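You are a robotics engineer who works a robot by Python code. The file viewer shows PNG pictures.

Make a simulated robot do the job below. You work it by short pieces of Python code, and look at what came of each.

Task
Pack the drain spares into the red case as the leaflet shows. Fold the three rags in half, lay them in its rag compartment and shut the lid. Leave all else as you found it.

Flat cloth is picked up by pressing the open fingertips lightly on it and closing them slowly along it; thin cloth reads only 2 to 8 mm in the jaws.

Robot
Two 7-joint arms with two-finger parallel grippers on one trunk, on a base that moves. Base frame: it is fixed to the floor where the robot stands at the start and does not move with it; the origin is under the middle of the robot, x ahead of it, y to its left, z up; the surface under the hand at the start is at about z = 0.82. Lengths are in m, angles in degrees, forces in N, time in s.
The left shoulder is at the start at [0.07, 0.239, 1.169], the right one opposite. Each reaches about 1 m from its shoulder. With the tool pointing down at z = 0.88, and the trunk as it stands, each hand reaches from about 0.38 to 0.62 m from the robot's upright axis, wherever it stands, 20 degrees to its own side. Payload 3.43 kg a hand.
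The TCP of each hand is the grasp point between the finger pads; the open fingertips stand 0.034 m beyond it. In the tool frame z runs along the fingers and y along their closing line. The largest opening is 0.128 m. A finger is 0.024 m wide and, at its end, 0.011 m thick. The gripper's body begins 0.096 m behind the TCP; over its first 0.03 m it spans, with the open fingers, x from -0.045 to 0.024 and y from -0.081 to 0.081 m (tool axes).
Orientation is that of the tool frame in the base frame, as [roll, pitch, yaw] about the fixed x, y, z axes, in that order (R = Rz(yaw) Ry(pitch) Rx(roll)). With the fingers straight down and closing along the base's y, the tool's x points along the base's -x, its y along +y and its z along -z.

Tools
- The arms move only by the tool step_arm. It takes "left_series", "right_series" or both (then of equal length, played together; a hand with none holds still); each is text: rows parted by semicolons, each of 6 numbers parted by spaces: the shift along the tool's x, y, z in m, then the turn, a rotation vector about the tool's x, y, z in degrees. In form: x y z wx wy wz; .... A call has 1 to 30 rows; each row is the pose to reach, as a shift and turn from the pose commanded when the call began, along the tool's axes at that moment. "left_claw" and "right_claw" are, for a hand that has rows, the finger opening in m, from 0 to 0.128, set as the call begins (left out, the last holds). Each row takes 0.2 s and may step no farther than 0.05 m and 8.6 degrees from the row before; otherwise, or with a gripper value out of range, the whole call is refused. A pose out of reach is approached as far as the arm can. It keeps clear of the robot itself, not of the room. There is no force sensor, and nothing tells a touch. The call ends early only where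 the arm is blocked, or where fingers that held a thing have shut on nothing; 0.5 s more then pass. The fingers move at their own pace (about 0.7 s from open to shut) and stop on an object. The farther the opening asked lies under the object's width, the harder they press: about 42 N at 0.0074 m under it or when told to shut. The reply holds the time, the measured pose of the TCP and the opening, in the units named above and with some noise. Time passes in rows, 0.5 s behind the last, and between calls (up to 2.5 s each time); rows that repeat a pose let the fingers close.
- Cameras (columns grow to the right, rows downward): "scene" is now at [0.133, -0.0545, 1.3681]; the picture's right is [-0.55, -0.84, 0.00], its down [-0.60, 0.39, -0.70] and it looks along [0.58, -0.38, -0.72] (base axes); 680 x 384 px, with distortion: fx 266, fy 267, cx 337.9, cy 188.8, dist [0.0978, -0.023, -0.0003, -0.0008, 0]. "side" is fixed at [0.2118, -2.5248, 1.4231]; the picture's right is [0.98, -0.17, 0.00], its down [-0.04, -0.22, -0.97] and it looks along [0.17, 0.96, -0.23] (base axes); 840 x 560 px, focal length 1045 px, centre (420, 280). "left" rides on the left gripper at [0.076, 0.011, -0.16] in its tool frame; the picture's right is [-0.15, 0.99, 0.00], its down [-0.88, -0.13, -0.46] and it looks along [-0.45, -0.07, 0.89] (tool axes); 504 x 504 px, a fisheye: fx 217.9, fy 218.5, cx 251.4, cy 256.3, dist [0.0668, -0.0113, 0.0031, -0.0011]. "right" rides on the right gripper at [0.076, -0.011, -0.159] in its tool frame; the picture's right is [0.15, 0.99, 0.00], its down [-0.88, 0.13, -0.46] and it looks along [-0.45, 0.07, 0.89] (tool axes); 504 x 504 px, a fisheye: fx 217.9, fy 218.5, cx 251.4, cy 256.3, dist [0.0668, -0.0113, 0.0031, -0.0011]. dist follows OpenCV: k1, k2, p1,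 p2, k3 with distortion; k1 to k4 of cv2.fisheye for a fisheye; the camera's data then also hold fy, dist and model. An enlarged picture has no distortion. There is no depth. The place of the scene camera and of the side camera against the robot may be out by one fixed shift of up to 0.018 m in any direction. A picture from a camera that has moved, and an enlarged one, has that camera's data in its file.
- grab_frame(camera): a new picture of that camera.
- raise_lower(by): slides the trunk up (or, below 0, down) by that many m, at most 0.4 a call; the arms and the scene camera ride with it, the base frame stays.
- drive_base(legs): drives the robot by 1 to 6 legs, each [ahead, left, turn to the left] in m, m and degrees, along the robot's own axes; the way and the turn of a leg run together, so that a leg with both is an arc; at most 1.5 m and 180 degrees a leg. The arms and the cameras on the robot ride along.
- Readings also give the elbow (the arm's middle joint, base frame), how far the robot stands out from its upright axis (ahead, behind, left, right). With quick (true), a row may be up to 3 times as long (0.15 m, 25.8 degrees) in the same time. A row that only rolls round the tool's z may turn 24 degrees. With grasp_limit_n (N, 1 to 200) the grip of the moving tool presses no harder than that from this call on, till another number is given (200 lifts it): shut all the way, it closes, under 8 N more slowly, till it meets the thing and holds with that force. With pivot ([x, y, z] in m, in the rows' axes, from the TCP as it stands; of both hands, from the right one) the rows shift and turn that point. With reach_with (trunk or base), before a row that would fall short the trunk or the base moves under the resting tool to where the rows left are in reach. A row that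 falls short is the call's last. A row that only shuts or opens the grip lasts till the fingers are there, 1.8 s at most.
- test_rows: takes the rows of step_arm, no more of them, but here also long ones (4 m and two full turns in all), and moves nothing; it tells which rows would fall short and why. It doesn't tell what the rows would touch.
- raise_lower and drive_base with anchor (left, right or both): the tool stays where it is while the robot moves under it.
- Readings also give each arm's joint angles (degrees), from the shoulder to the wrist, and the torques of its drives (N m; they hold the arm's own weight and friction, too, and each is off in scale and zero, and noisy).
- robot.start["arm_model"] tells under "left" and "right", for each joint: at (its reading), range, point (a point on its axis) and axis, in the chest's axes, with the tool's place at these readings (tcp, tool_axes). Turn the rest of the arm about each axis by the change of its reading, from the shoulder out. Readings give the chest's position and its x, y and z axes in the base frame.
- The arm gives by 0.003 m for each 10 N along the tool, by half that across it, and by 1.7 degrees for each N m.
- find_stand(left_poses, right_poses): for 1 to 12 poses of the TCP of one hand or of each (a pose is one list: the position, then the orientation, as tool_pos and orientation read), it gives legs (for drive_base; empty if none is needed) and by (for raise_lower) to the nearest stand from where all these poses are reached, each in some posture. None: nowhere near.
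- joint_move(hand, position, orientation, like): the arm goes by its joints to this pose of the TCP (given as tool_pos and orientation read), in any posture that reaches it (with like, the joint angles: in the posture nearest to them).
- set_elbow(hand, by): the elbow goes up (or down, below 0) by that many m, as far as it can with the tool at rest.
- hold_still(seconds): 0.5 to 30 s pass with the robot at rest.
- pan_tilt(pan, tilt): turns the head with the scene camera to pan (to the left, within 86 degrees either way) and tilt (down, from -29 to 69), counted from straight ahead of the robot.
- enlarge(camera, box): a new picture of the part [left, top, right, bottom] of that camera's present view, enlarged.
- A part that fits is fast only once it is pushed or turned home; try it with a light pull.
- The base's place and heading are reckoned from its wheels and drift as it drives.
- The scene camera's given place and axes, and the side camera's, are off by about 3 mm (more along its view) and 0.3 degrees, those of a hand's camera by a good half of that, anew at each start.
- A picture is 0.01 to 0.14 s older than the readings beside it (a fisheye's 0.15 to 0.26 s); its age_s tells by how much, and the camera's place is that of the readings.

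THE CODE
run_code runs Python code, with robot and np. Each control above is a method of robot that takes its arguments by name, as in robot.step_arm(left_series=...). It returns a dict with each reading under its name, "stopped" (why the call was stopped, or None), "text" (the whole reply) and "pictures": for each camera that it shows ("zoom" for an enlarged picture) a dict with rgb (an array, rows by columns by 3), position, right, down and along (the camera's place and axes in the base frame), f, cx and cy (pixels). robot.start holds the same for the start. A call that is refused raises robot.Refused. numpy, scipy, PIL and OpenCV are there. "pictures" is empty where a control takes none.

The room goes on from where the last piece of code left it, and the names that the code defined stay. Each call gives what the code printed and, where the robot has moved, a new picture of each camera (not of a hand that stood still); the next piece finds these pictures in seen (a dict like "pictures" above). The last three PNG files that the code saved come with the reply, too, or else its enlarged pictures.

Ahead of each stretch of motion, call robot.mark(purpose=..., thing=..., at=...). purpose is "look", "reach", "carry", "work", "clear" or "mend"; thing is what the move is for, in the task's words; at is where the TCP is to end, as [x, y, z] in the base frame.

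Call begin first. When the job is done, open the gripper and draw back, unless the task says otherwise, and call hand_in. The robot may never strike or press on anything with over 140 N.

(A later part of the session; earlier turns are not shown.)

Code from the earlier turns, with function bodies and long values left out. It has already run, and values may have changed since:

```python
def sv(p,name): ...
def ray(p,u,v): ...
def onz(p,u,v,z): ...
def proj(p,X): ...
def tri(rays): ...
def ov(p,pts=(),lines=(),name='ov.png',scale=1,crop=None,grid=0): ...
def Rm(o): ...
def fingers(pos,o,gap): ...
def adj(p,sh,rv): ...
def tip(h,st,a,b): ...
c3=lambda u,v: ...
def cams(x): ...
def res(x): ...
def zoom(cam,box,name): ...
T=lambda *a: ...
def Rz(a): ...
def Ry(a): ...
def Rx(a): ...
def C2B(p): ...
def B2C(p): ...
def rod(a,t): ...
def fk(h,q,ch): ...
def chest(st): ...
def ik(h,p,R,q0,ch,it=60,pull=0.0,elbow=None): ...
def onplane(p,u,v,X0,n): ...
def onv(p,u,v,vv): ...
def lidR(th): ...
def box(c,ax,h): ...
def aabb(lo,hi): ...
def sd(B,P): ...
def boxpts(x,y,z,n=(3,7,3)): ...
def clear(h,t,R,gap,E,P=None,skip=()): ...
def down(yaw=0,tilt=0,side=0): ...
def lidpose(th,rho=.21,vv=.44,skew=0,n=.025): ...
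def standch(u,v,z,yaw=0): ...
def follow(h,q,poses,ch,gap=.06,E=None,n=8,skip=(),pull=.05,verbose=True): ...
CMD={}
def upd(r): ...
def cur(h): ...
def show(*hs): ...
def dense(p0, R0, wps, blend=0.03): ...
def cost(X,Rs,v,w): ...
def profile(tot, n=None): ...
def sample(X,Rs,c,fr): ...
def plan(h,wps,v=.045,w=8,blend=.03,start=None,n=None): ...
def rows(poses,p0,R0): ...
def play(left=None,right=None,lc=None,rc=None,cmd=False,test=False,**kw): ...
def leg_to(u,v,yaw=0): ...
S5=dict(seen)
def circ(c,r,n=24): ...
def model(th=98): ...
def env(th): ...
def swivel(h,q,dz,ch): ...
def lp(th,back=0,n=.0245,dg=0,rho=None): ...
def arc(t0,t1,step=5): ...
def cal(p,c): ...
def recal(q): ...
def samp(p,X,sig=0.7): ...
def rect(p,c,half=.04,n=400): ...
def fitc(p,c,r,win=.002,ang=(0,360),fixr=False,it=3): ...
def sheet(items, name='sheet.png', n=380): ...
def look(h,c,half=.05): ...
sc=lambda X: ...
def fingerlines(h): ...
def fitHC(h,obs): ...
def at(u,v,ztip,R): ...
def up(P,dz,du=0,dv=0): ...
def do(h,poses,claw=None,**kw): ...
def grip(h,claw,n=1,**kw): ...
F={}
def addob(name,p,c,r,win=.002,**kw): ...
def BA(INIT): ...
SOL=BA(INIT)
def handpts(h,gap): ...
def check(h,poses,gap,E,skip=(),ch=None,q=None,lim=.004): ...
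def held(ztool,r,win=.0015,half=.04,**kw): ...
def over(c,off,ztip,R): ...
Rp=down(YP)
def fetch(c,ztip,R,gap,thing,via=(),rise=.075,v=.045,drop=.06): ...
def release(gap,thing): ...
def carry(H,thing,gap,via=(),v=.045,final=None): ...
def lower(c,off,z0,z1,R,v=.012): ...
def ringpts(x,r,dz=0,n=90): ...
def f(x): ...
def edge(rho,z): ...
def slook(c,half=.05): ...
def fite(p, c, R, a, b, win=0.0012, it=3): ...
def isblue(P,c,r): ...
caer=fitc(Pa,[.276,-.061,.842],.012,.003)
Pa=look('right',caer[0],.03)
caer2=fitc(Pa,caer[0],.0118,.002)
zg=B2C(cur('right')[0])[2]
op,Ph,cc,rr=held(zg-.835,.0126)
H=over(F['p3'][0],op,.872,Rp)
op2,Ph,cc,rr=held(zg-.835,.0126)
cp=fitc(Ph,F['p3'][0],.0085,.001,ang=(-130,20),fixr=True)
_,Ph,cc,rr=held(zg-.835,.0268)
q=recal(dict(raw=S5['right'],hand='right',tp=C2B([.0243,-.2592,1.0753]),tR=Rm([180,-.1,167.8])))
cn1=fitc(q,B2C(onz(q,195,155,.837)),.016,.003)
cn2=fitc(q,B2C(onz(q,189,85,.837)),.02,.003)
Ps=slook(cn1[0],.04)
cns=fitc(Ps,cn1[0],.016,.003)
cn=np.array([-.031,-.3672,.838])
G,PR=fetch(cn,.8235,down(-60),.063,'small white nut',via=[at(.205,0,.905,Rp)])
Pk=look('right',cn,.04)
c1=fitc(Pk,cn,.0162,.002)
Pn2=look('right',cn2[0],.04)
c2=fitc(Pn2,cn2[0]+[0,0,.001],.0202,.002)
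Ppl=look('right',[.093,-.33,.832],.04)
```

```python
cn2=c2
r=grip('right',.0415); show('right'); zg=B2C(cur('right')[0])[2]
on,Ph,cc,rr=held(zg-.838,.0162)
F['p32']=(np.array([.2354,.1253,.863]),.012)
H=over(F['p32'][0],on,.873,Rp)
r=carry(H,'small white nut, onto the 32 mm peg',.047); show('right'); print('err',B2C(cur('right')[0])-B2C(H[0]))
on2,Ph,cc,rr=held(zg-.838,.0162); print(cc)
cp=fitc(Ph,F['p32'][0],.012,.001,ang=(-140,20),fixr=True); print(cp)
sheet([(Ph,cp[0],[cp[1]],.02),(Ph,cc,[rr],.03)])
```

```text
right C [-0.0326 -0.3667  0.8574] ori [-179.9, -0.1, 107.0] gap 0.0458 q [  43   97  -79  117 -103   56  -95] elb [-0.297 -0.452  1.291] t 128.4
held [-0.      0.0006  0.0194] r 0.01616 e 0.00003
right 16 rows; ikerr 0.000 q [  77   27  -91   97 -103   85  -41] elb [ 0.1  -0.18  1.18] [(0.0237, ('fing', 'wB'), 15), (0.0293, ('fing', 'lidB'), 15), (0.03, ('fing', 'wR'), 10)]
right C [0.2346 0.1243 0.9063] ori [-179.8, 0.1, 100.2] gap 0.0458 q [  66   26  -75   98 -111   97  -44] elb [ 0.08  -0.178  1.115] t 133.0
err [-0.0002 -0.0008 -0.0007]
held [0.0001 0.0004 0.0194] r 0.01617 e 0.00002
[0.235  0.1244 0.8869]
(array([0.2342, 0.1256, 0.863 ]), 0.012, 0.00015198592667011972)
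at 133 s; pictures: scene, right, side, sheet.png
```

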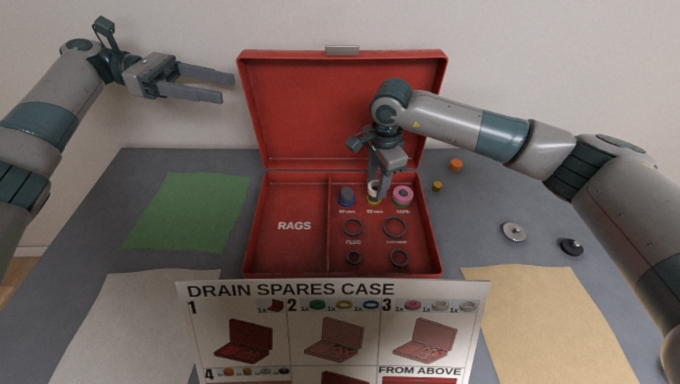

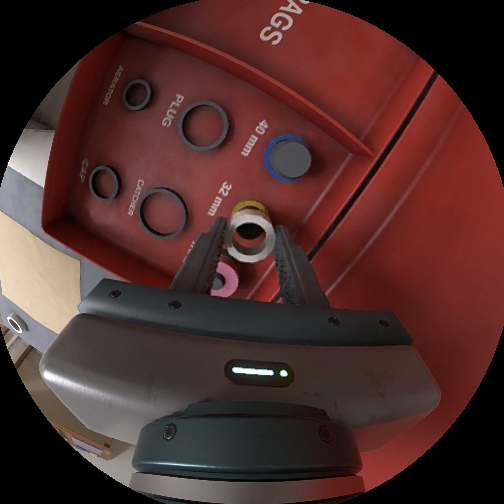

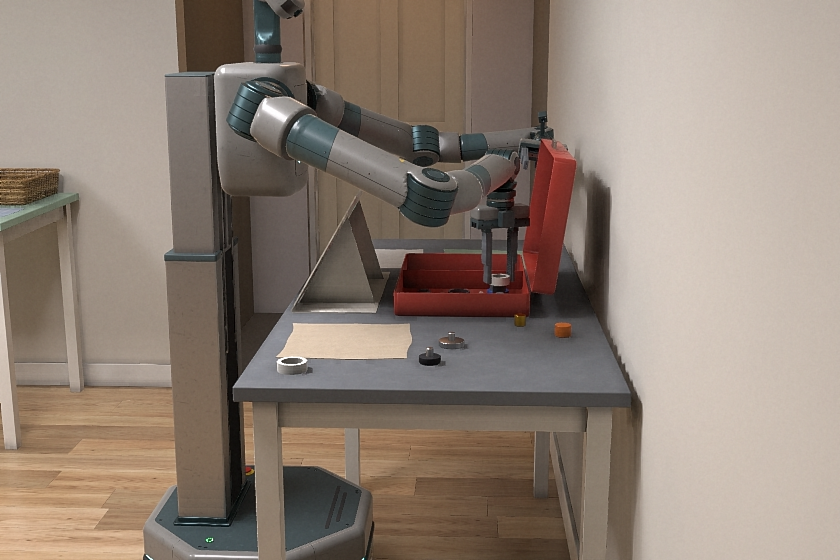

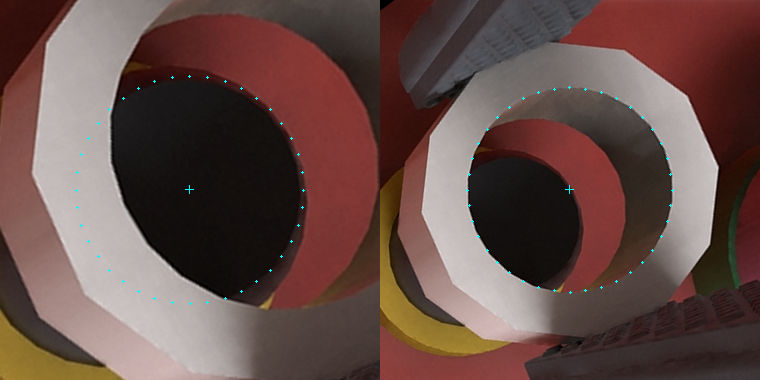

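```python
r=lower([.2349,.1254],on2,.868,.8368,Rp)
_,Ph,cc,rr=held(zg-.838,.0162); print(cc)
sheet([(Ph,cc,[rr],.035)]); zoom('left',[265,215,315,265],'z3.png');
```

```text
right C [0.2349 0.1254 0.8714] ori [179.9, 0.2, 100.2] gap 0.0458 q [  64   25  -76   97 -114   94  -45] elb [ 0.074 -0.175  1.099] t 134.4
err [0.0004 0.0002 0.0006]
held [-0.0003  0.0006  0.0194] r 0.01639 e 0.00010
[0.2356 0.1253 0.852 ]
at 134 s; pictures: scene, right, side, sheet.png, z3.png
```

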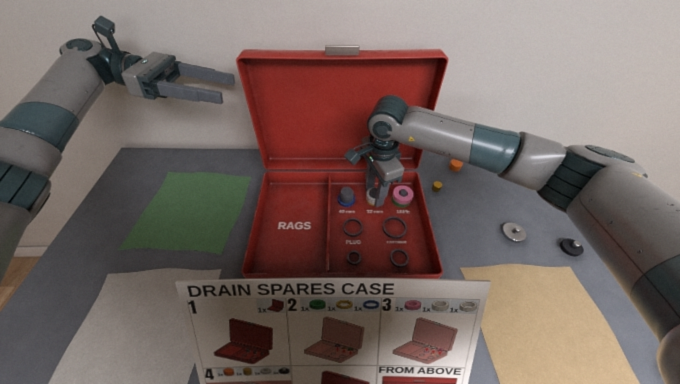

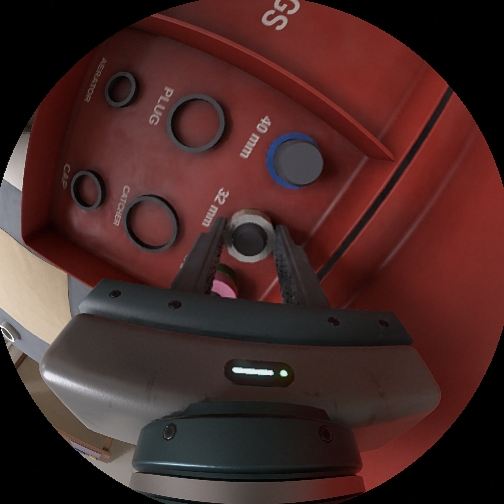

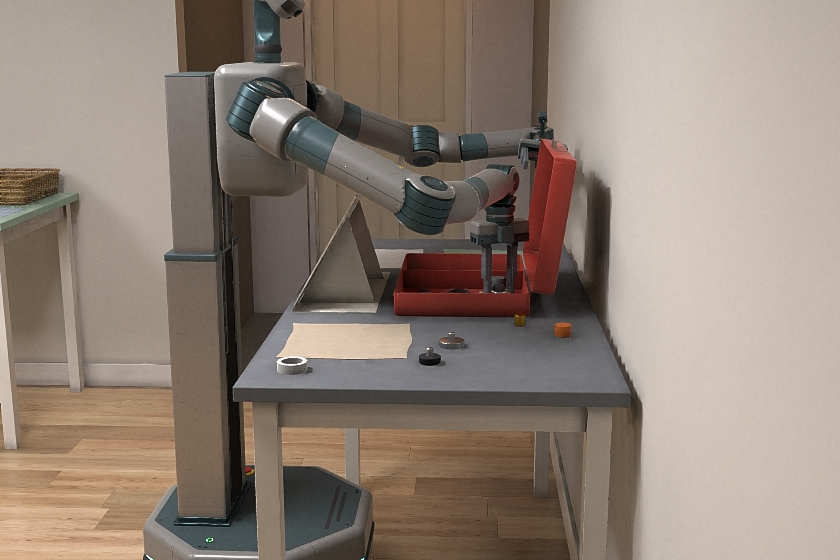

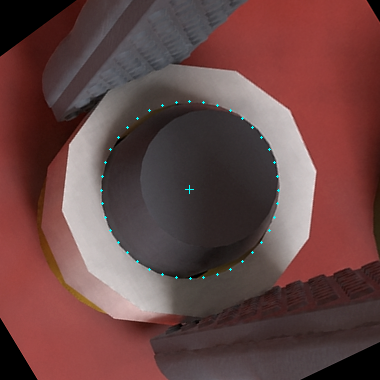

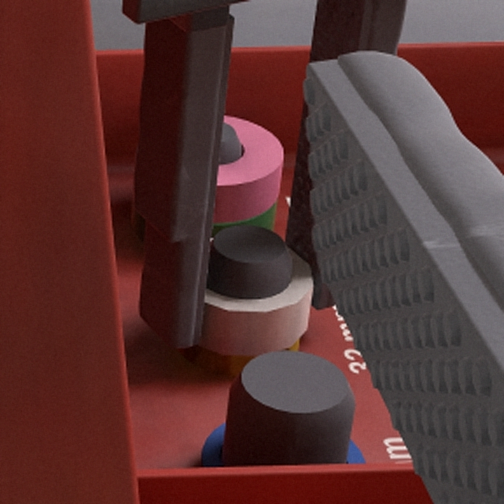

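```python
r=release(.069,'small white nut')
cn=cn2[0].copy()
G,PR=fetch(cn,.8235,down(-64.5),.069,'large white nut',via=[at(.16,0,.905,Rp)])
play(right=PR,test=True)
r=do('right',PR,cmd=True); show('right')
Pk=look('right',cn,.04); c1=fitc(Pk,cn,.0201,.002); print(c1,Pk['tR'].T@(C2B(c1[0])-Pk['tp']))
sheet([(Pk,c1[0],[c1[1]],.045)])
```

```text
right 19 rows; ikerr 0.000 q [  52  110 -100  123 -106   44  -97] elb [-0.38 -0.43  1.34] [(0.0134, ('fing', 'wB'), 0), (0.019, ('fing', 'lidB'), 0), (0.03, ('fing', 'wR'), 4)]
every row is in reach
right C [-0.1555 -0.3897  0.8556] ori [179.8, 0.1, 103.0] gap 0.0687 q [  45  110  -96  124 -108   41  -95] elb [-0.373 -0.436  1.351] t 139.9
(array([-0.1579, -0.3908,  0.838 ]), np.float64(0.020131882339498197), 3.468949689083328e-05) [ 0.0001 -0.0027  0.0176]
at 140 s; pictures: scene, right, side, sheet.png
```

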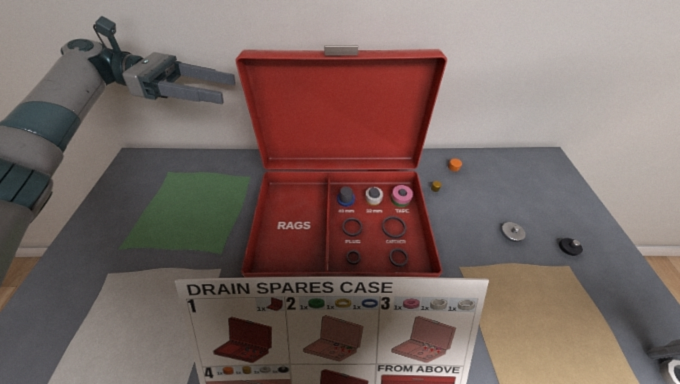

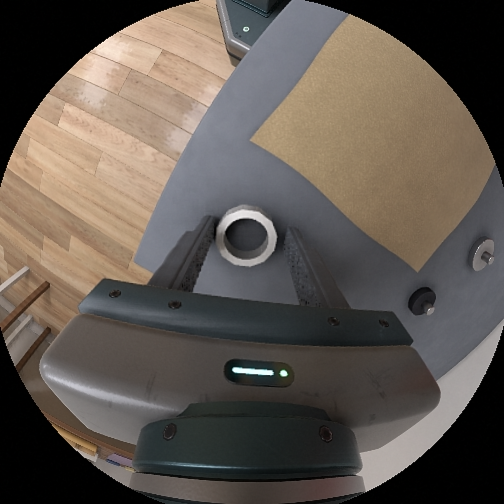

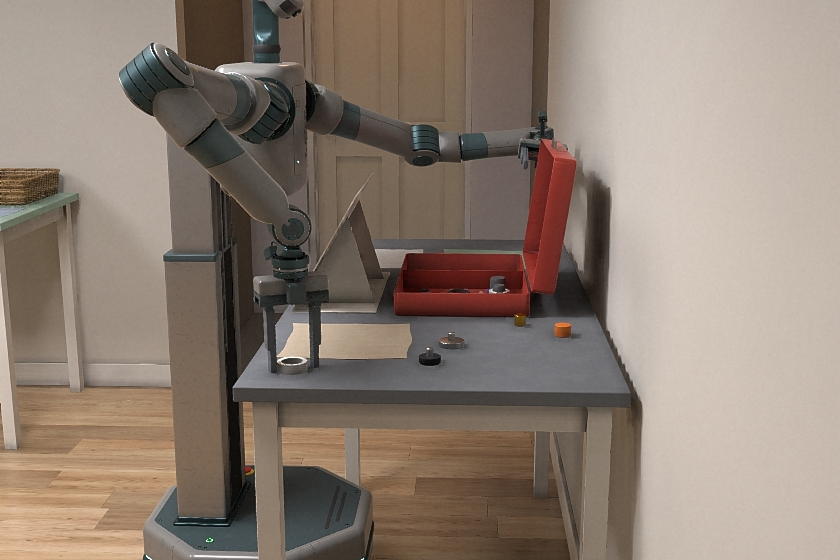

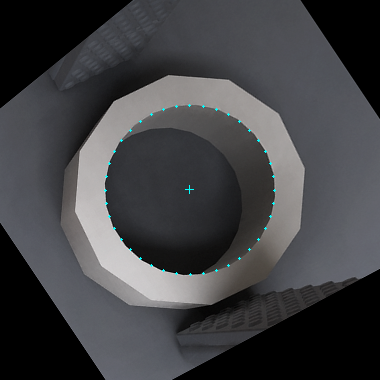

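```python
r=grip('right',.049); show('right'); zg=B2C(cur('right')[0])[2]
on,Ph,cc,rr=held(zg-.838,.0201)
H=over(F['p40'][0],on,.872,Rp)
r=carry(H,'large white nut, onto the 40 mm peg',.055); show('right'); print('err',B2C(cur('right')[0])-B2C(H[0]))
on2,Ph,cc,rr=held(zg-.838,.0201); print(cc)
cp=fitc(Ph,F['p40'][0],.016,.001,ang=(-140,20),fixr=True); print(cp)
sheet([(Ph,cp[0],[cp[1]],.025),(Ph,cc,[rr],.035)])
```

```text
right C [-0.1551 -0.3895  0.8559] ori [179.9, 0.0, 103.0] gap 0.0535 q [  45  110  -96  124 -108   41  -95] elb [-0.371 -0.437  1.351] t 141.2
held [-0.0004  0.0005  0.0179] r 0.02009 e 0.00003
right 20 rows; ikerr 0.000 q [  79   17  -94   91 -101   83  -37] elb [ 0.12 -0.11  1.19] [(0.0203, ('fing', 'div'), 19), (0.0204, ('fing', 'wB'), 19), (0.0259, ('fing', 'lidB'), 19)]
right C [0.2347 0.2038 0.906 ] ori [179.8, 0.2, 100.3] gap 0.0535 q [  69   17  -79   93 -110   95  -39] elb [ 0.105 -0.112  1.124] t 146.5
err [0.0002 0.0002 0.    ]
held [-0.0003  0.0004  0.0179] r 0.02006 e 0.00003
[0.2353 0.2037 0.8881]
(array([0.2348, 0.203 , 0.863 ]), 0.016, 0.00011535708421947424)
at 146 s; pictures: scene, right, side, sheet.png
```

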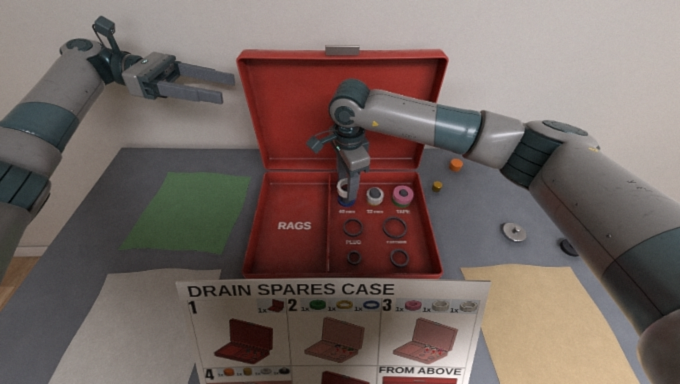

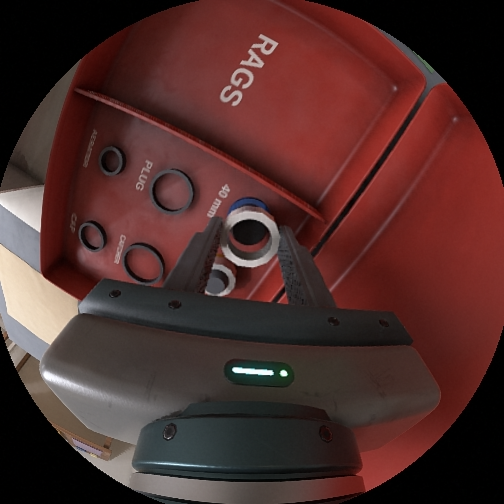

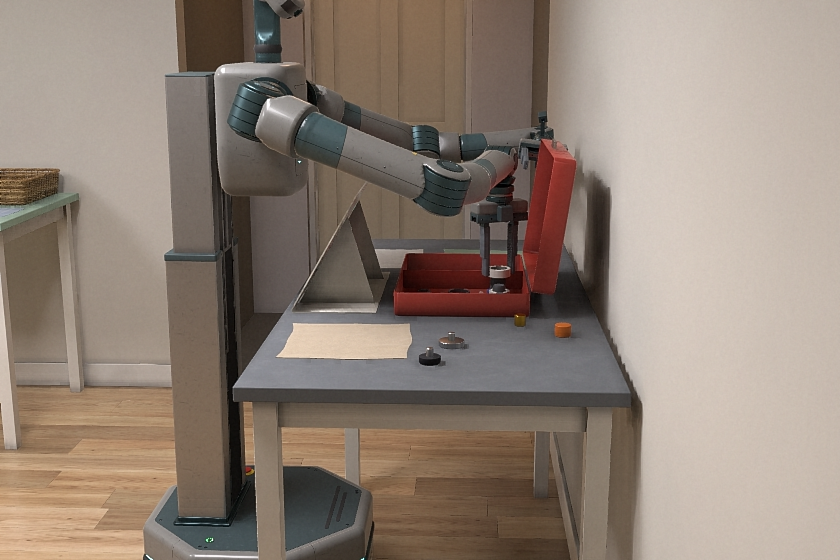

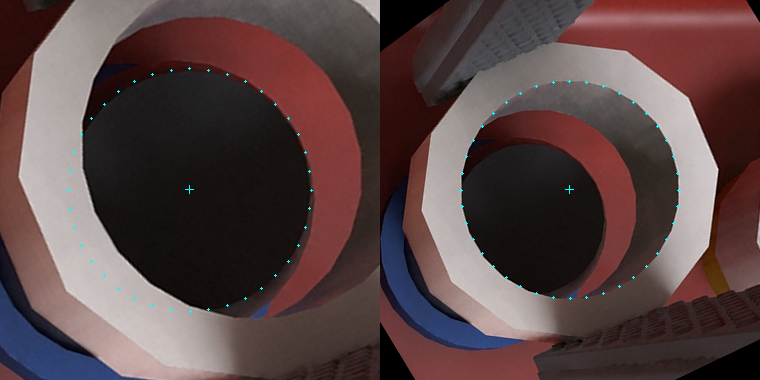

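```python
r=lower([.235,.2032],on2,.867,.8354,Rp)
_,Ph,cc,rr=held(zg-.838,.0201); print(cc)
assert abs(cur('right')[0][2]-CMD['right'][0][2])<.002
r=release(.064,'large white nut')
Rs=down(-40)
G,PR=fetch(SOL['cap'],.8325,Rs,.064,'orange cap',via=[at(.21,-.01,.905,Rp)+(.03,),at(.25,-.12,.905,down(-55))+(.04,)])
r=do('right',PR,cmd=True); show('right')
Pk=look('right',SOL['cap'][:3],.03); c1=fitc(Pk,SOL['cap'][:3],.0167,.002); print(c1,Pk['tR'].T@(C2B(c1[0])-Pk['tp']))
sheet([(Ph,cc,[rr],.035),(Pk,c1[0],[c1[1]],.03)])
```

```text
right C [0.2345 0.2034 0.8699] ori [179.8, -0.3, 100.3] gap 0.0535 q [  66   16  -80   91 -113   92  -40] elb [ 0.098 -0.111  1.107] t 147.8
err [-0.      0.0002  0.0005]
held [-0.0003  0.0005  0.0179] r 0.02010 e 0.00002
[0.235  0.2035 0.852 ]
right 14 rows; ikerr 0.000 q [  77   39  -94   66  -94   75 -112] elb [ 0.06 -0.26  1.19] [(0.0162, ('fing', 'wB'), 0), (0.019, ('fing', 'div'), 0), (0.0218, ('fing', 'lidB'), 0)]
right C [ 0.3616 -0.135   0.8651] ori [179.9, -0.1, 127.5] gap 0.0645 q [  69   39  -77   67 -105   83 -112] elb [ 0.046 -0.263  1.151] t 152.3
(array([ 0.3615, -0.1349,  0.8428]), np.float64(0.016639805571368696), 3.9376659566190805e-05) [0.0001 0.     0.0223]
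at 152 s; pictures: scene, right, side, sheet.png
```

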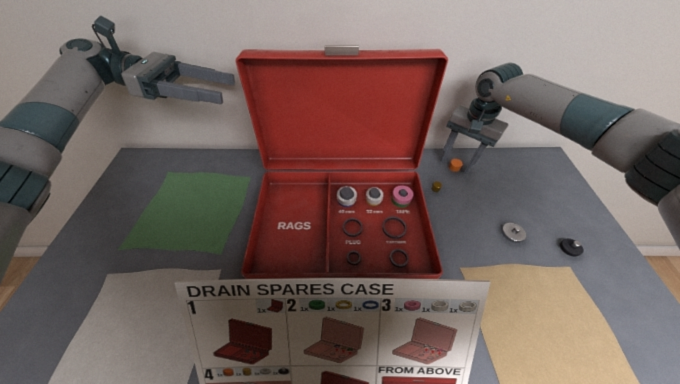

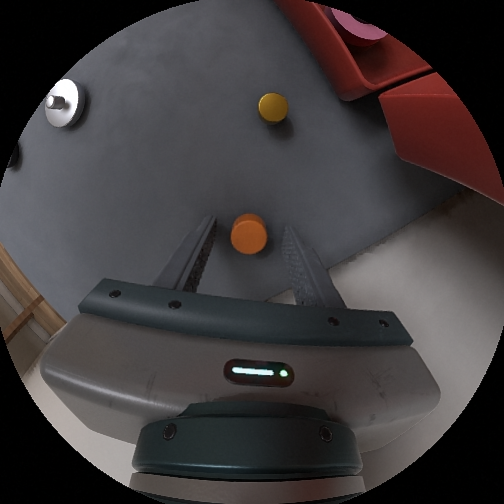

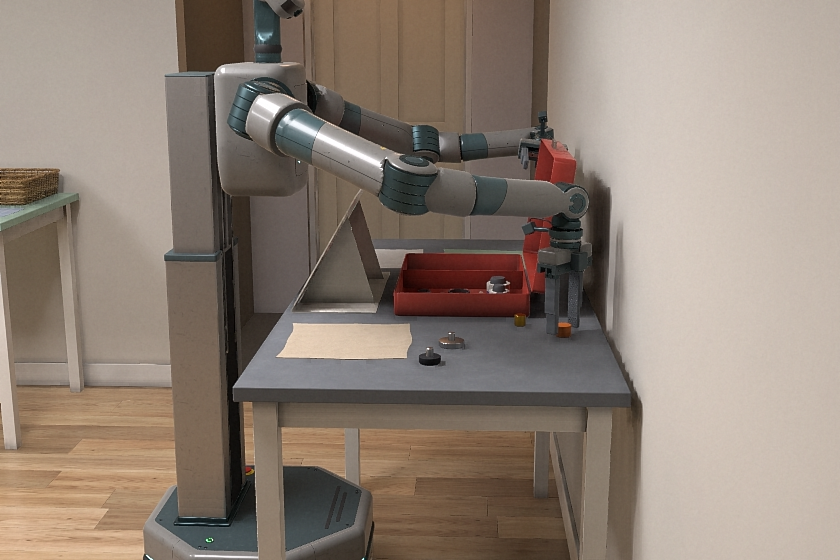

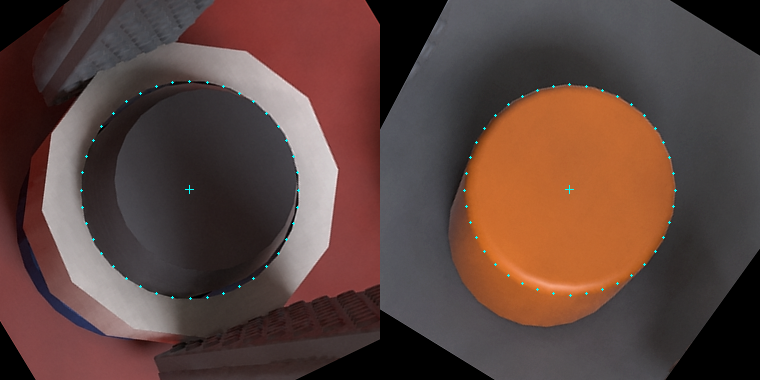

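```python
r=grip('right',.029); show('right'); zg=B2C(cur('right')[0])[2]
oc,Ph,cc,rr=held(zg-.8418,.0167,half=.03)
H=over(F['sCap'][0],oc,.858,Rs)
r=carry(H,'orange cap, into the CAP seat',.034,via=[at(.2,-.10,.908,Rs)+(.06,)]); show('right'); print('err',B2C(cur('right')[0])-B2C(H[0]))
oc2,Ph,cc,rr=held(zg-.8418,.0167,half=.04); print(cc)
cp=fitc(Ph,F['sCap'][0],.0218,.0012,ang=(70,220),fixr=True); print(cp,F['sCap'])
Pk=look('right',F['sAer'][0],.03); cs=fitc(Pk,F['sAer'][0],.0168,.0015); print(cs)
sheet([(Ph,cp[0],[cp[1]],.035),(Ph,cc,[rr],.035),(Pk,cs[0],[cs[1]],.03)])
```

```text
right C [ 0.3619 -0.134   0.8652] ori [179.9, 0.0, 127.6] gap 0.0323 q [  69   38  -77   67 -105   83 -112] elb [ 0.047 -0.262  1.151] t 154.5
held [-0.0009  0.0007  0.0234] r 0.01667 e 0.00009
right 13 rows; ikerr 0.000 q [  75   38  -99  131 -111   84  -45] elb [ 0.06 -0.26  1.17] [(0.0271, ('fing', 'wF'), 11), (0.0312, ('fing', 'wR'), 8), (0.0315, ('body', 'wall'), 0)]
right C [0.0585 0.0792 0.8925] ori [179.9, -0.3, 127.5] gap 0.0323 q [  61   38  -82  131 -114   97  -50] elb [ 0.027 -0.258  1.101] t 157.7
err [0.0002 0.0009 0.0005]
held [-0.0012  0.0006  0.0234] r 0.01654 e 0.00007
[0.0598 0.079  0.8691]
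(array([0.0578, 0.0793, 0.834 ]), 0.0218, 3.4690556462317585e-05) (array([0.0595, 0.0782, 0.834 ]), np.float64(0.021739310948319313))
(array([0.0573, 0.1882, 0.834 ]), np.float64(0.01681751817002397), 2.3763032641252625e-05)
at 158 s; pictures: scene, right, side, sheet.png
```

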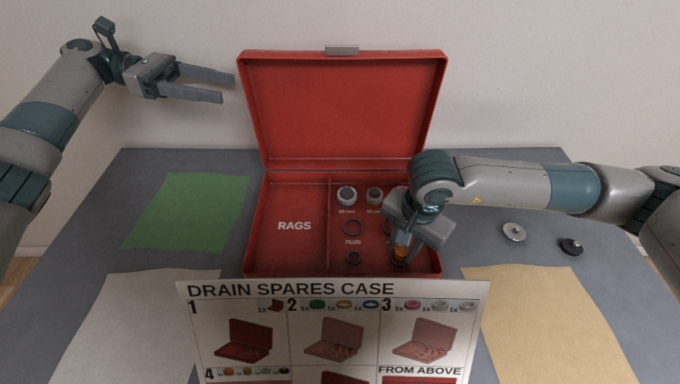

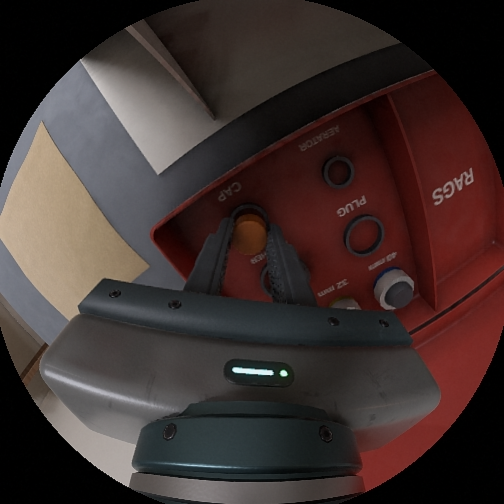

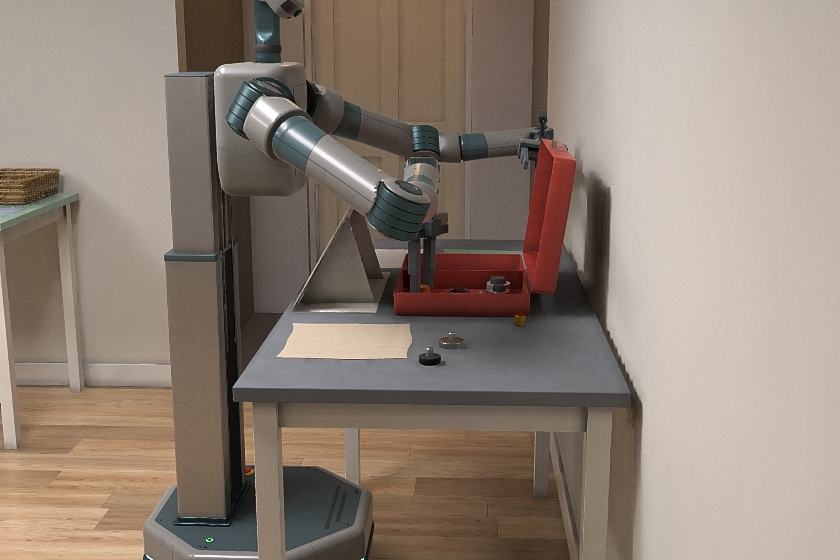

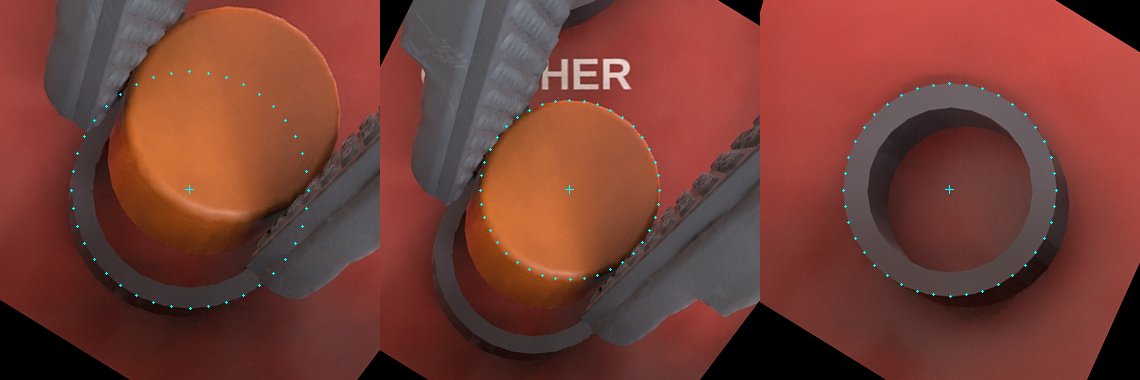

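```python
def cyl(P,c,r,ztop,zbot,a0,spread=45,win=.001):
    # a0: direction (deg, from u towards v) of the camera
    t=fitc(P,[c[0],c[1],ztop],r,win,ang=(a0+180-spread,a0+180+spread),fixr=True); b=fitc(P,[c[0],c[1],zbot],r,win,ang=(a0-spread,a0+spread),fixr=True)
    print('top',t[0],'bottom',b[0]); return t[0],b[0]
zt=B2C(cur('right')[0])[2]
t_,b_=cyl(Ph,cc,.0169,zt-(zg-.842),zt-(zg-.8208),140)
sheet([(Ph,t_,[.0169],.025),(Ph,b_,[.0169],.025)])
```

```text
top [0.0593 0.0793 0.8693] bottom [0.0596 0.0791 0.8481]
at 158 s; pictures: sheet.png
```

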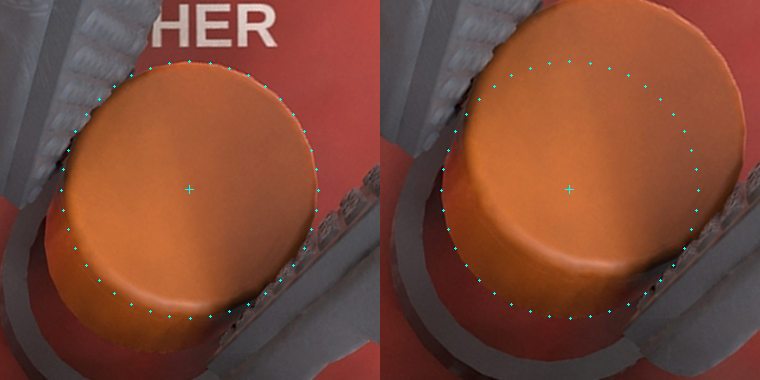

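```python
def sink(d,zs,R=None):
    p,R0=cur('right'); c=B2C(p)[:2]+np.array(d); R=R if R is not None else R0
    PR=[at(c[0],c[1],z,R) for z in zs]
    r=do('right',PR); show('right'); print('err',B2C(cur('right')[0])-B2C(PR[-1][0])); return r
r=sink([-.0013,0],[.853,.848,.844,.840,.837,.8352],Rs)
Ph=look('right',[.0585,.079,.838],.035); sheet([(Ph,[.0585,.079,.832],[.022,.018],.035)]); sv(Ph,'z1.png')
```

```text
right C [0.0573 0.0784 0.8703] ori [-179.9, 0.3, 127.5] gap 0.0323 q [  59   38  -83  130 -117   96  -50] elb [ 0.022 -0.257  1.089] t 159.0
err [ 0.     -0.0008  0.0011]
at 159 s; pictures: scene, right, side, sheet.png, z1.png
```

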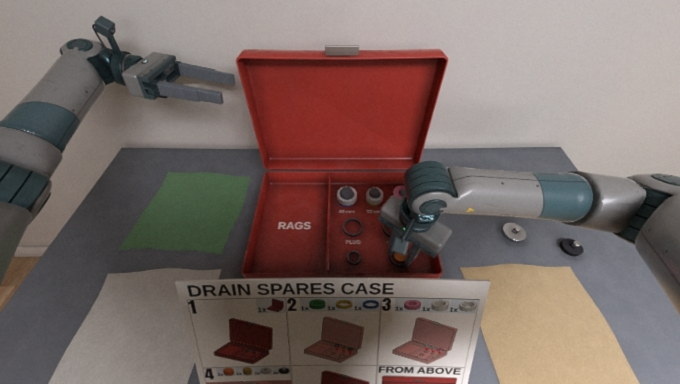

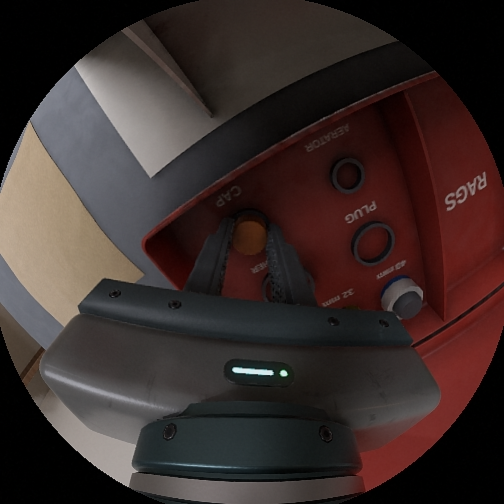

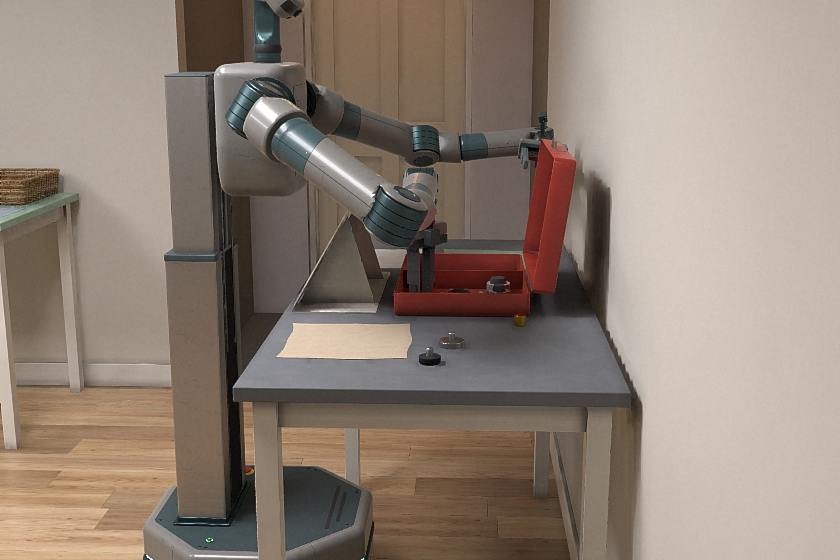

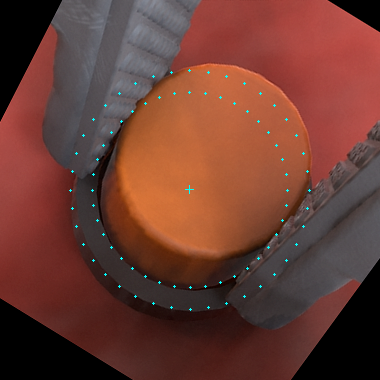

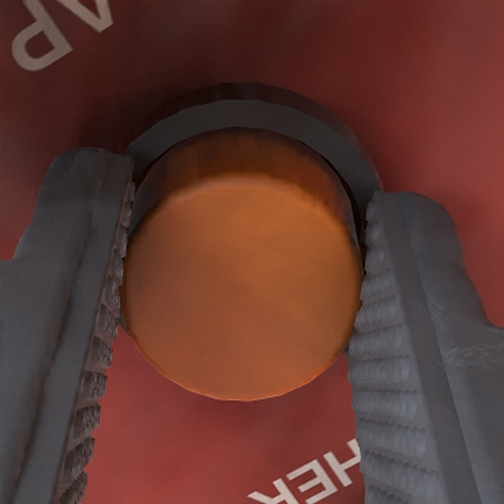

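```python
r=release(.046,'orange cap')
Pc=look('right',[.0585,.079,.838],.035)
ca=caer2[0].copy()
G,PR=fetch(ca,.832,down(-85),.046,'brass aerator',via=[at(.17,-.02,.905,down(-70))+(.05,)])
r=do('right',PR,cmd=True); show('right')
Pk=look('right',ca,.03); c1=fitc(Pk,ca,.0117,.002); print(c1,Pk['tR'].T@(C2B(c1[0])-Pk['tp']))
sheet([(Pc,[.0585,.079,.832],[.022,.018],.035),(Pk,c1[0],[c1[1]],.03)]); zoom('side',[500,300,545,335],'z1.png');
```

```text
right 11 rows; ikerr 0.000 q [  75   43  -92   90 -101   77  -46] elb [ 0.04 -0.29  1.18] [(0.0168, ('body', 'lidR'), 7), (0.0223, ('fing', 'wF'), 0), (0.0253, ('wrist', 'lidR'), 10)]
right C [ 0.2771 -0.0615  0.8663] ori [-179.8, 0.2, 82.2] gap 0.0463 q [  63   42  -73   91 -110   89  -48] elb [ 0.019 -0.284  1.124] t 162.3
(array([ 0.2762, -0.0591,  0.842 ]), np.float64(0.01151176696116967), 0.00010254700213093682) [ 0.0026 -0.0006  0.0243]
at 162 s; pictures: scene, right, side, sheet.png, z1.png
```

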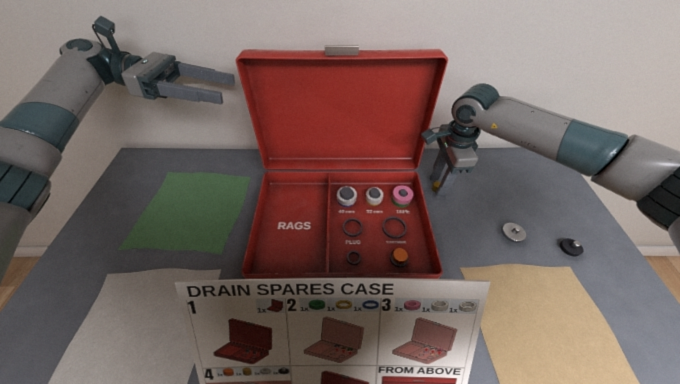

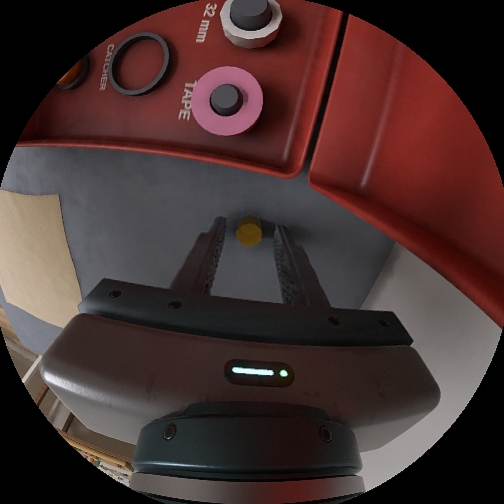

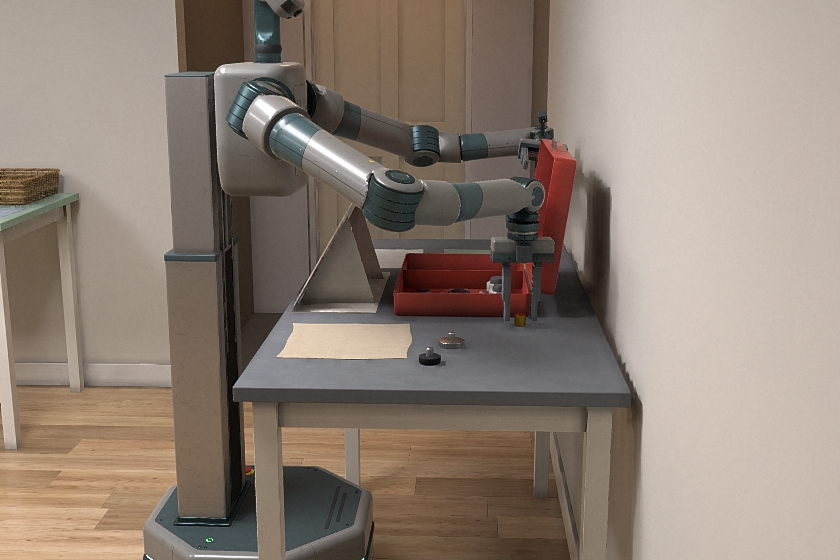

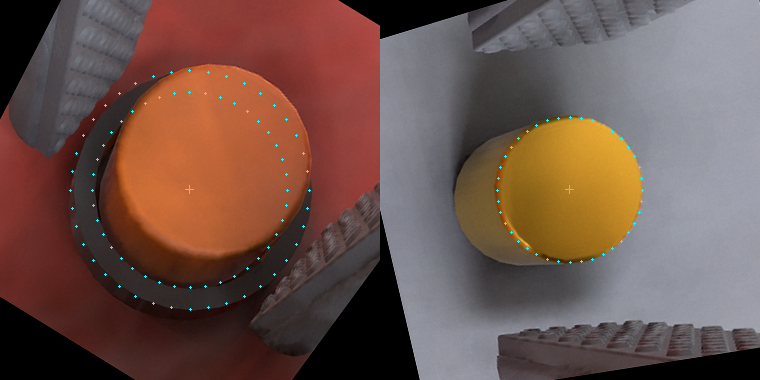

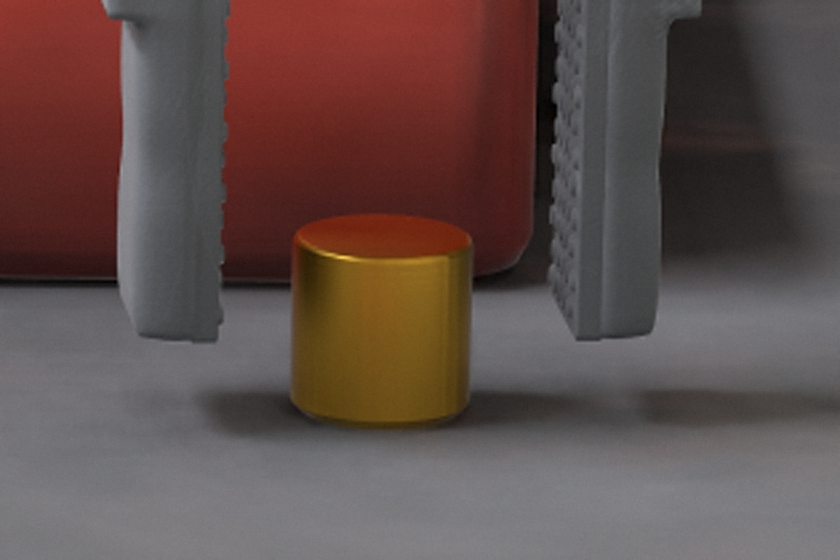

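```python
r=grip('right',.019); show('right'); zg=B2C(cur('right')[0])[2]
oa,Ph,cc,rr=held(zg-.8422,.0117,half=.03)
Ra=down(-60); F['sAer']=(np.array([.0577,.1886,.8325]),.0168)
H=over(F['sAer'][0],oa,.858,Ra)
r=carry(H,'brass aerator, into the AERATOR seat',.024,via=[at(.19,-.03,.908,down(-80))+(.04,)]); show('right'); print('err',B2C(cur('right')[0])-B2C(H[0]))
oa2,Ph,cc,rr=held(zg-.8422,.0117,half=.035); print(cc)
cp=fitc(Ph,F['sAer'][0],.0169,.0015,ang=(60,180),fixr=True); print(cp)
zt=B2C(cur('right')[0])[2]
t_,b_=cyl(Ph,cc,.012,zt-(zg-.842),zt-(zg-.8203),120)
Pk=look('right',F['sPlug'][0],.035); cs=fitc(Pk,[.142,.188,.8325],.0258,.002); print(cs)
sheet([(Ph,cp[0],[cp[1]],.03),(Ph,t_,[.012],.025),(Ph,b_,[.012],.025)])
```

```text
right C [ 0.277  -0.0608  0.8665] ori [-179.8, 0.0, 82.2] gap 0.0225 q [  63   42  -73   91 -110   89  -48] elb [ 0.019 -0.284  1.123] t 164.2
held [0.0012 0.0006 0.0243] r 0.01179 e 0.00005
right 12 rows; ikerr 0.000 q [  78   21 -101  124 -108   83  -15] elb [ 0.11 -0.14  1.18] [(0.0144, ('body', 'lidR'), 2), (0.0276, ('wrist', 'lidR'), 0), (0.0279, ('fing', 'wF'), 10)]
right C [0.0581 0.187  0.8915] ori [-180.0, 0.1, 107.6] gap 0.0225 q [  67   22  -89  124 -112   95  -19] elb [ 0.09  -0.15   1.111] t 167.3
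err [ 0.0003 -0.0002 -0.0005]
held [0.0012 0.0008 0.0243] r 0.01174 e 0.00007
[0.0582 0.1884 0.8672]
(array([0.0579, 0.1886, 0.8325]), 0.0169, 3.155232694099242e-05)
top [0.058  0.1885 0.867 ] bottom [0.0581 0.1883 0.8453]
(array([0.1417, 0.189 , 0.8325]), np.float64(0.02581650903654406), 4.1965761132815766e-05)
at 167 s; pictures: scene, right, side, sheet.png
```

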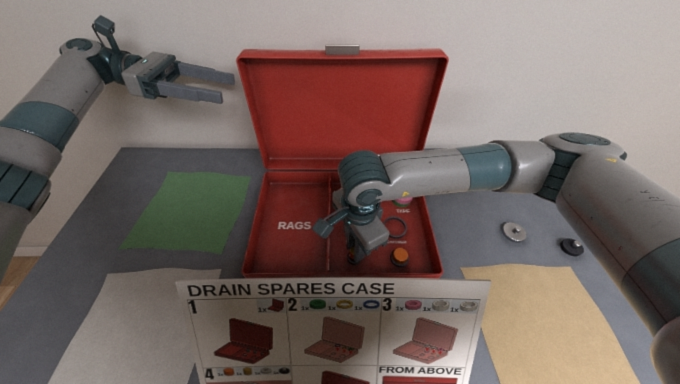

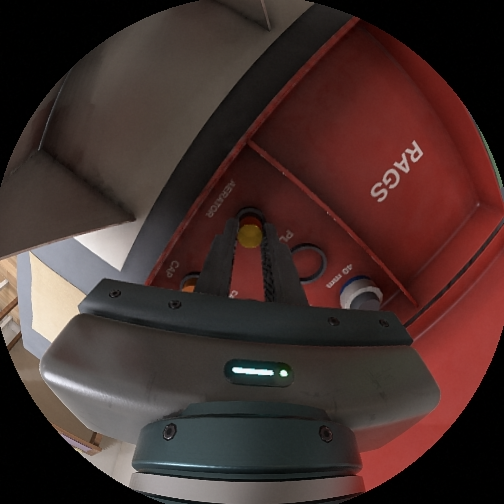

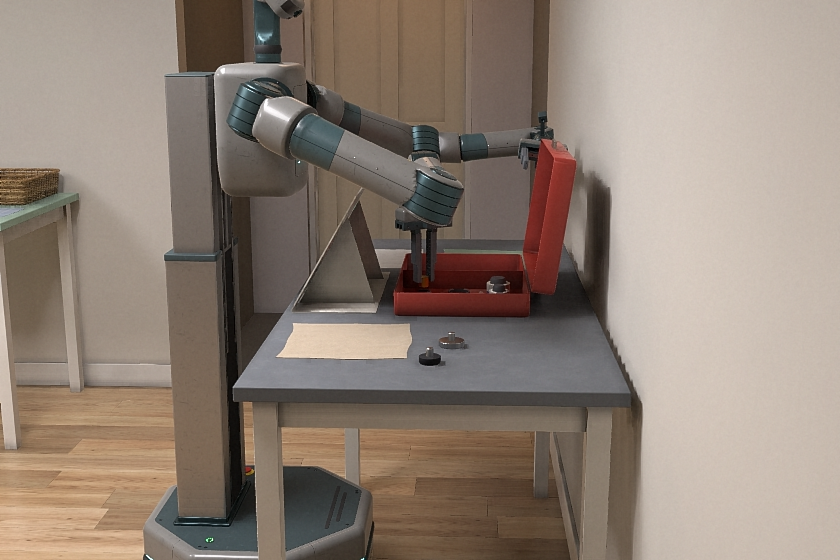

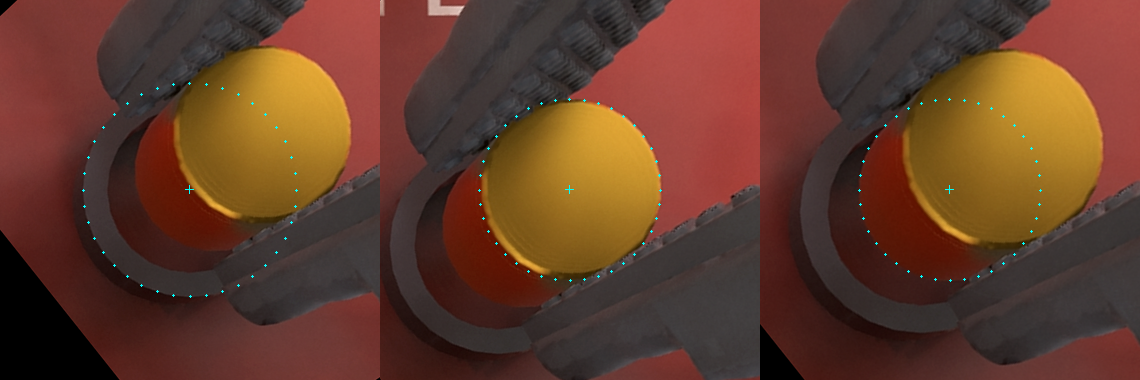

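```python
F['sPlug']=(cs[0],.0258)
r=sink([-.0002,.0003],[.852,.847,.843,.839,.8362],Ra)
Ph=look('right',[.058,.1886,.838],.03)
assert abs(cur('right')[0][2]-CMD['right'][0][2])<.0022
r=release(.038,'brass aerator')
Pc=look('right',[.058,.1886,.838],.03)
ct=SOL['cat'][:3].copy()
G,PR=fetch(ct,.8328,Ra,.038,'steel catcher',via=[at(.10,0,.905,Ra)])
r=do('right',PR,cmd=True); show('right')
Pk=look('right',ct,.04); c1=fitc(Pk,ct,.0255,.002); print(c1,Pk['tR'].T@(C2B(c1[0])-Pk['tp']))
sheet([(Ph,[.058,.1886,.8325],[.0169,.013],.03),(Pc,[.058,.1886,.8325],[.0169,.013],.03),(Pk,c1[0],[c1[1]],.035)]); zoom('side',[405,320,480,375],'z1.png');
```

```text
right C [0.0579 0.1872 0.8714] ori [180.0, 0.1, 107.1] gap 0.0225 q [  66   22  -91  123 -115   94  -19] elb [ 0.084 -0.15   1.1  ] t 168.6
err [-0.0001 -0.0001  0.0012]
right 14 rows; ikerr 0.000 q [  72   71  -94  110 -104   72  -78] elb [-0.12 -0.41  1.21] [(0.022, ('fing', 'wF'), 0), (0.0301, ('fing', 'wR'), 5), (0.0379, ('fing', 'div'), 0)]
right C [ 0.132  -0.221   0.8666] ori [-179.9, 0.0, 107.1] gap 0.0385 q [  64   71  -85  112 -105   75  -77] elb [-0.132 -0.416  1.199] t 172.7
(array([ 0.1339, -0.2195,  0.8299]), np.float64(0.02531549033177683), 7.857695513669894e-05) [0.0004 0.0025 0.0367]
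at 173 s; pictures: scene, right, side, sheet.png, z1.png
```

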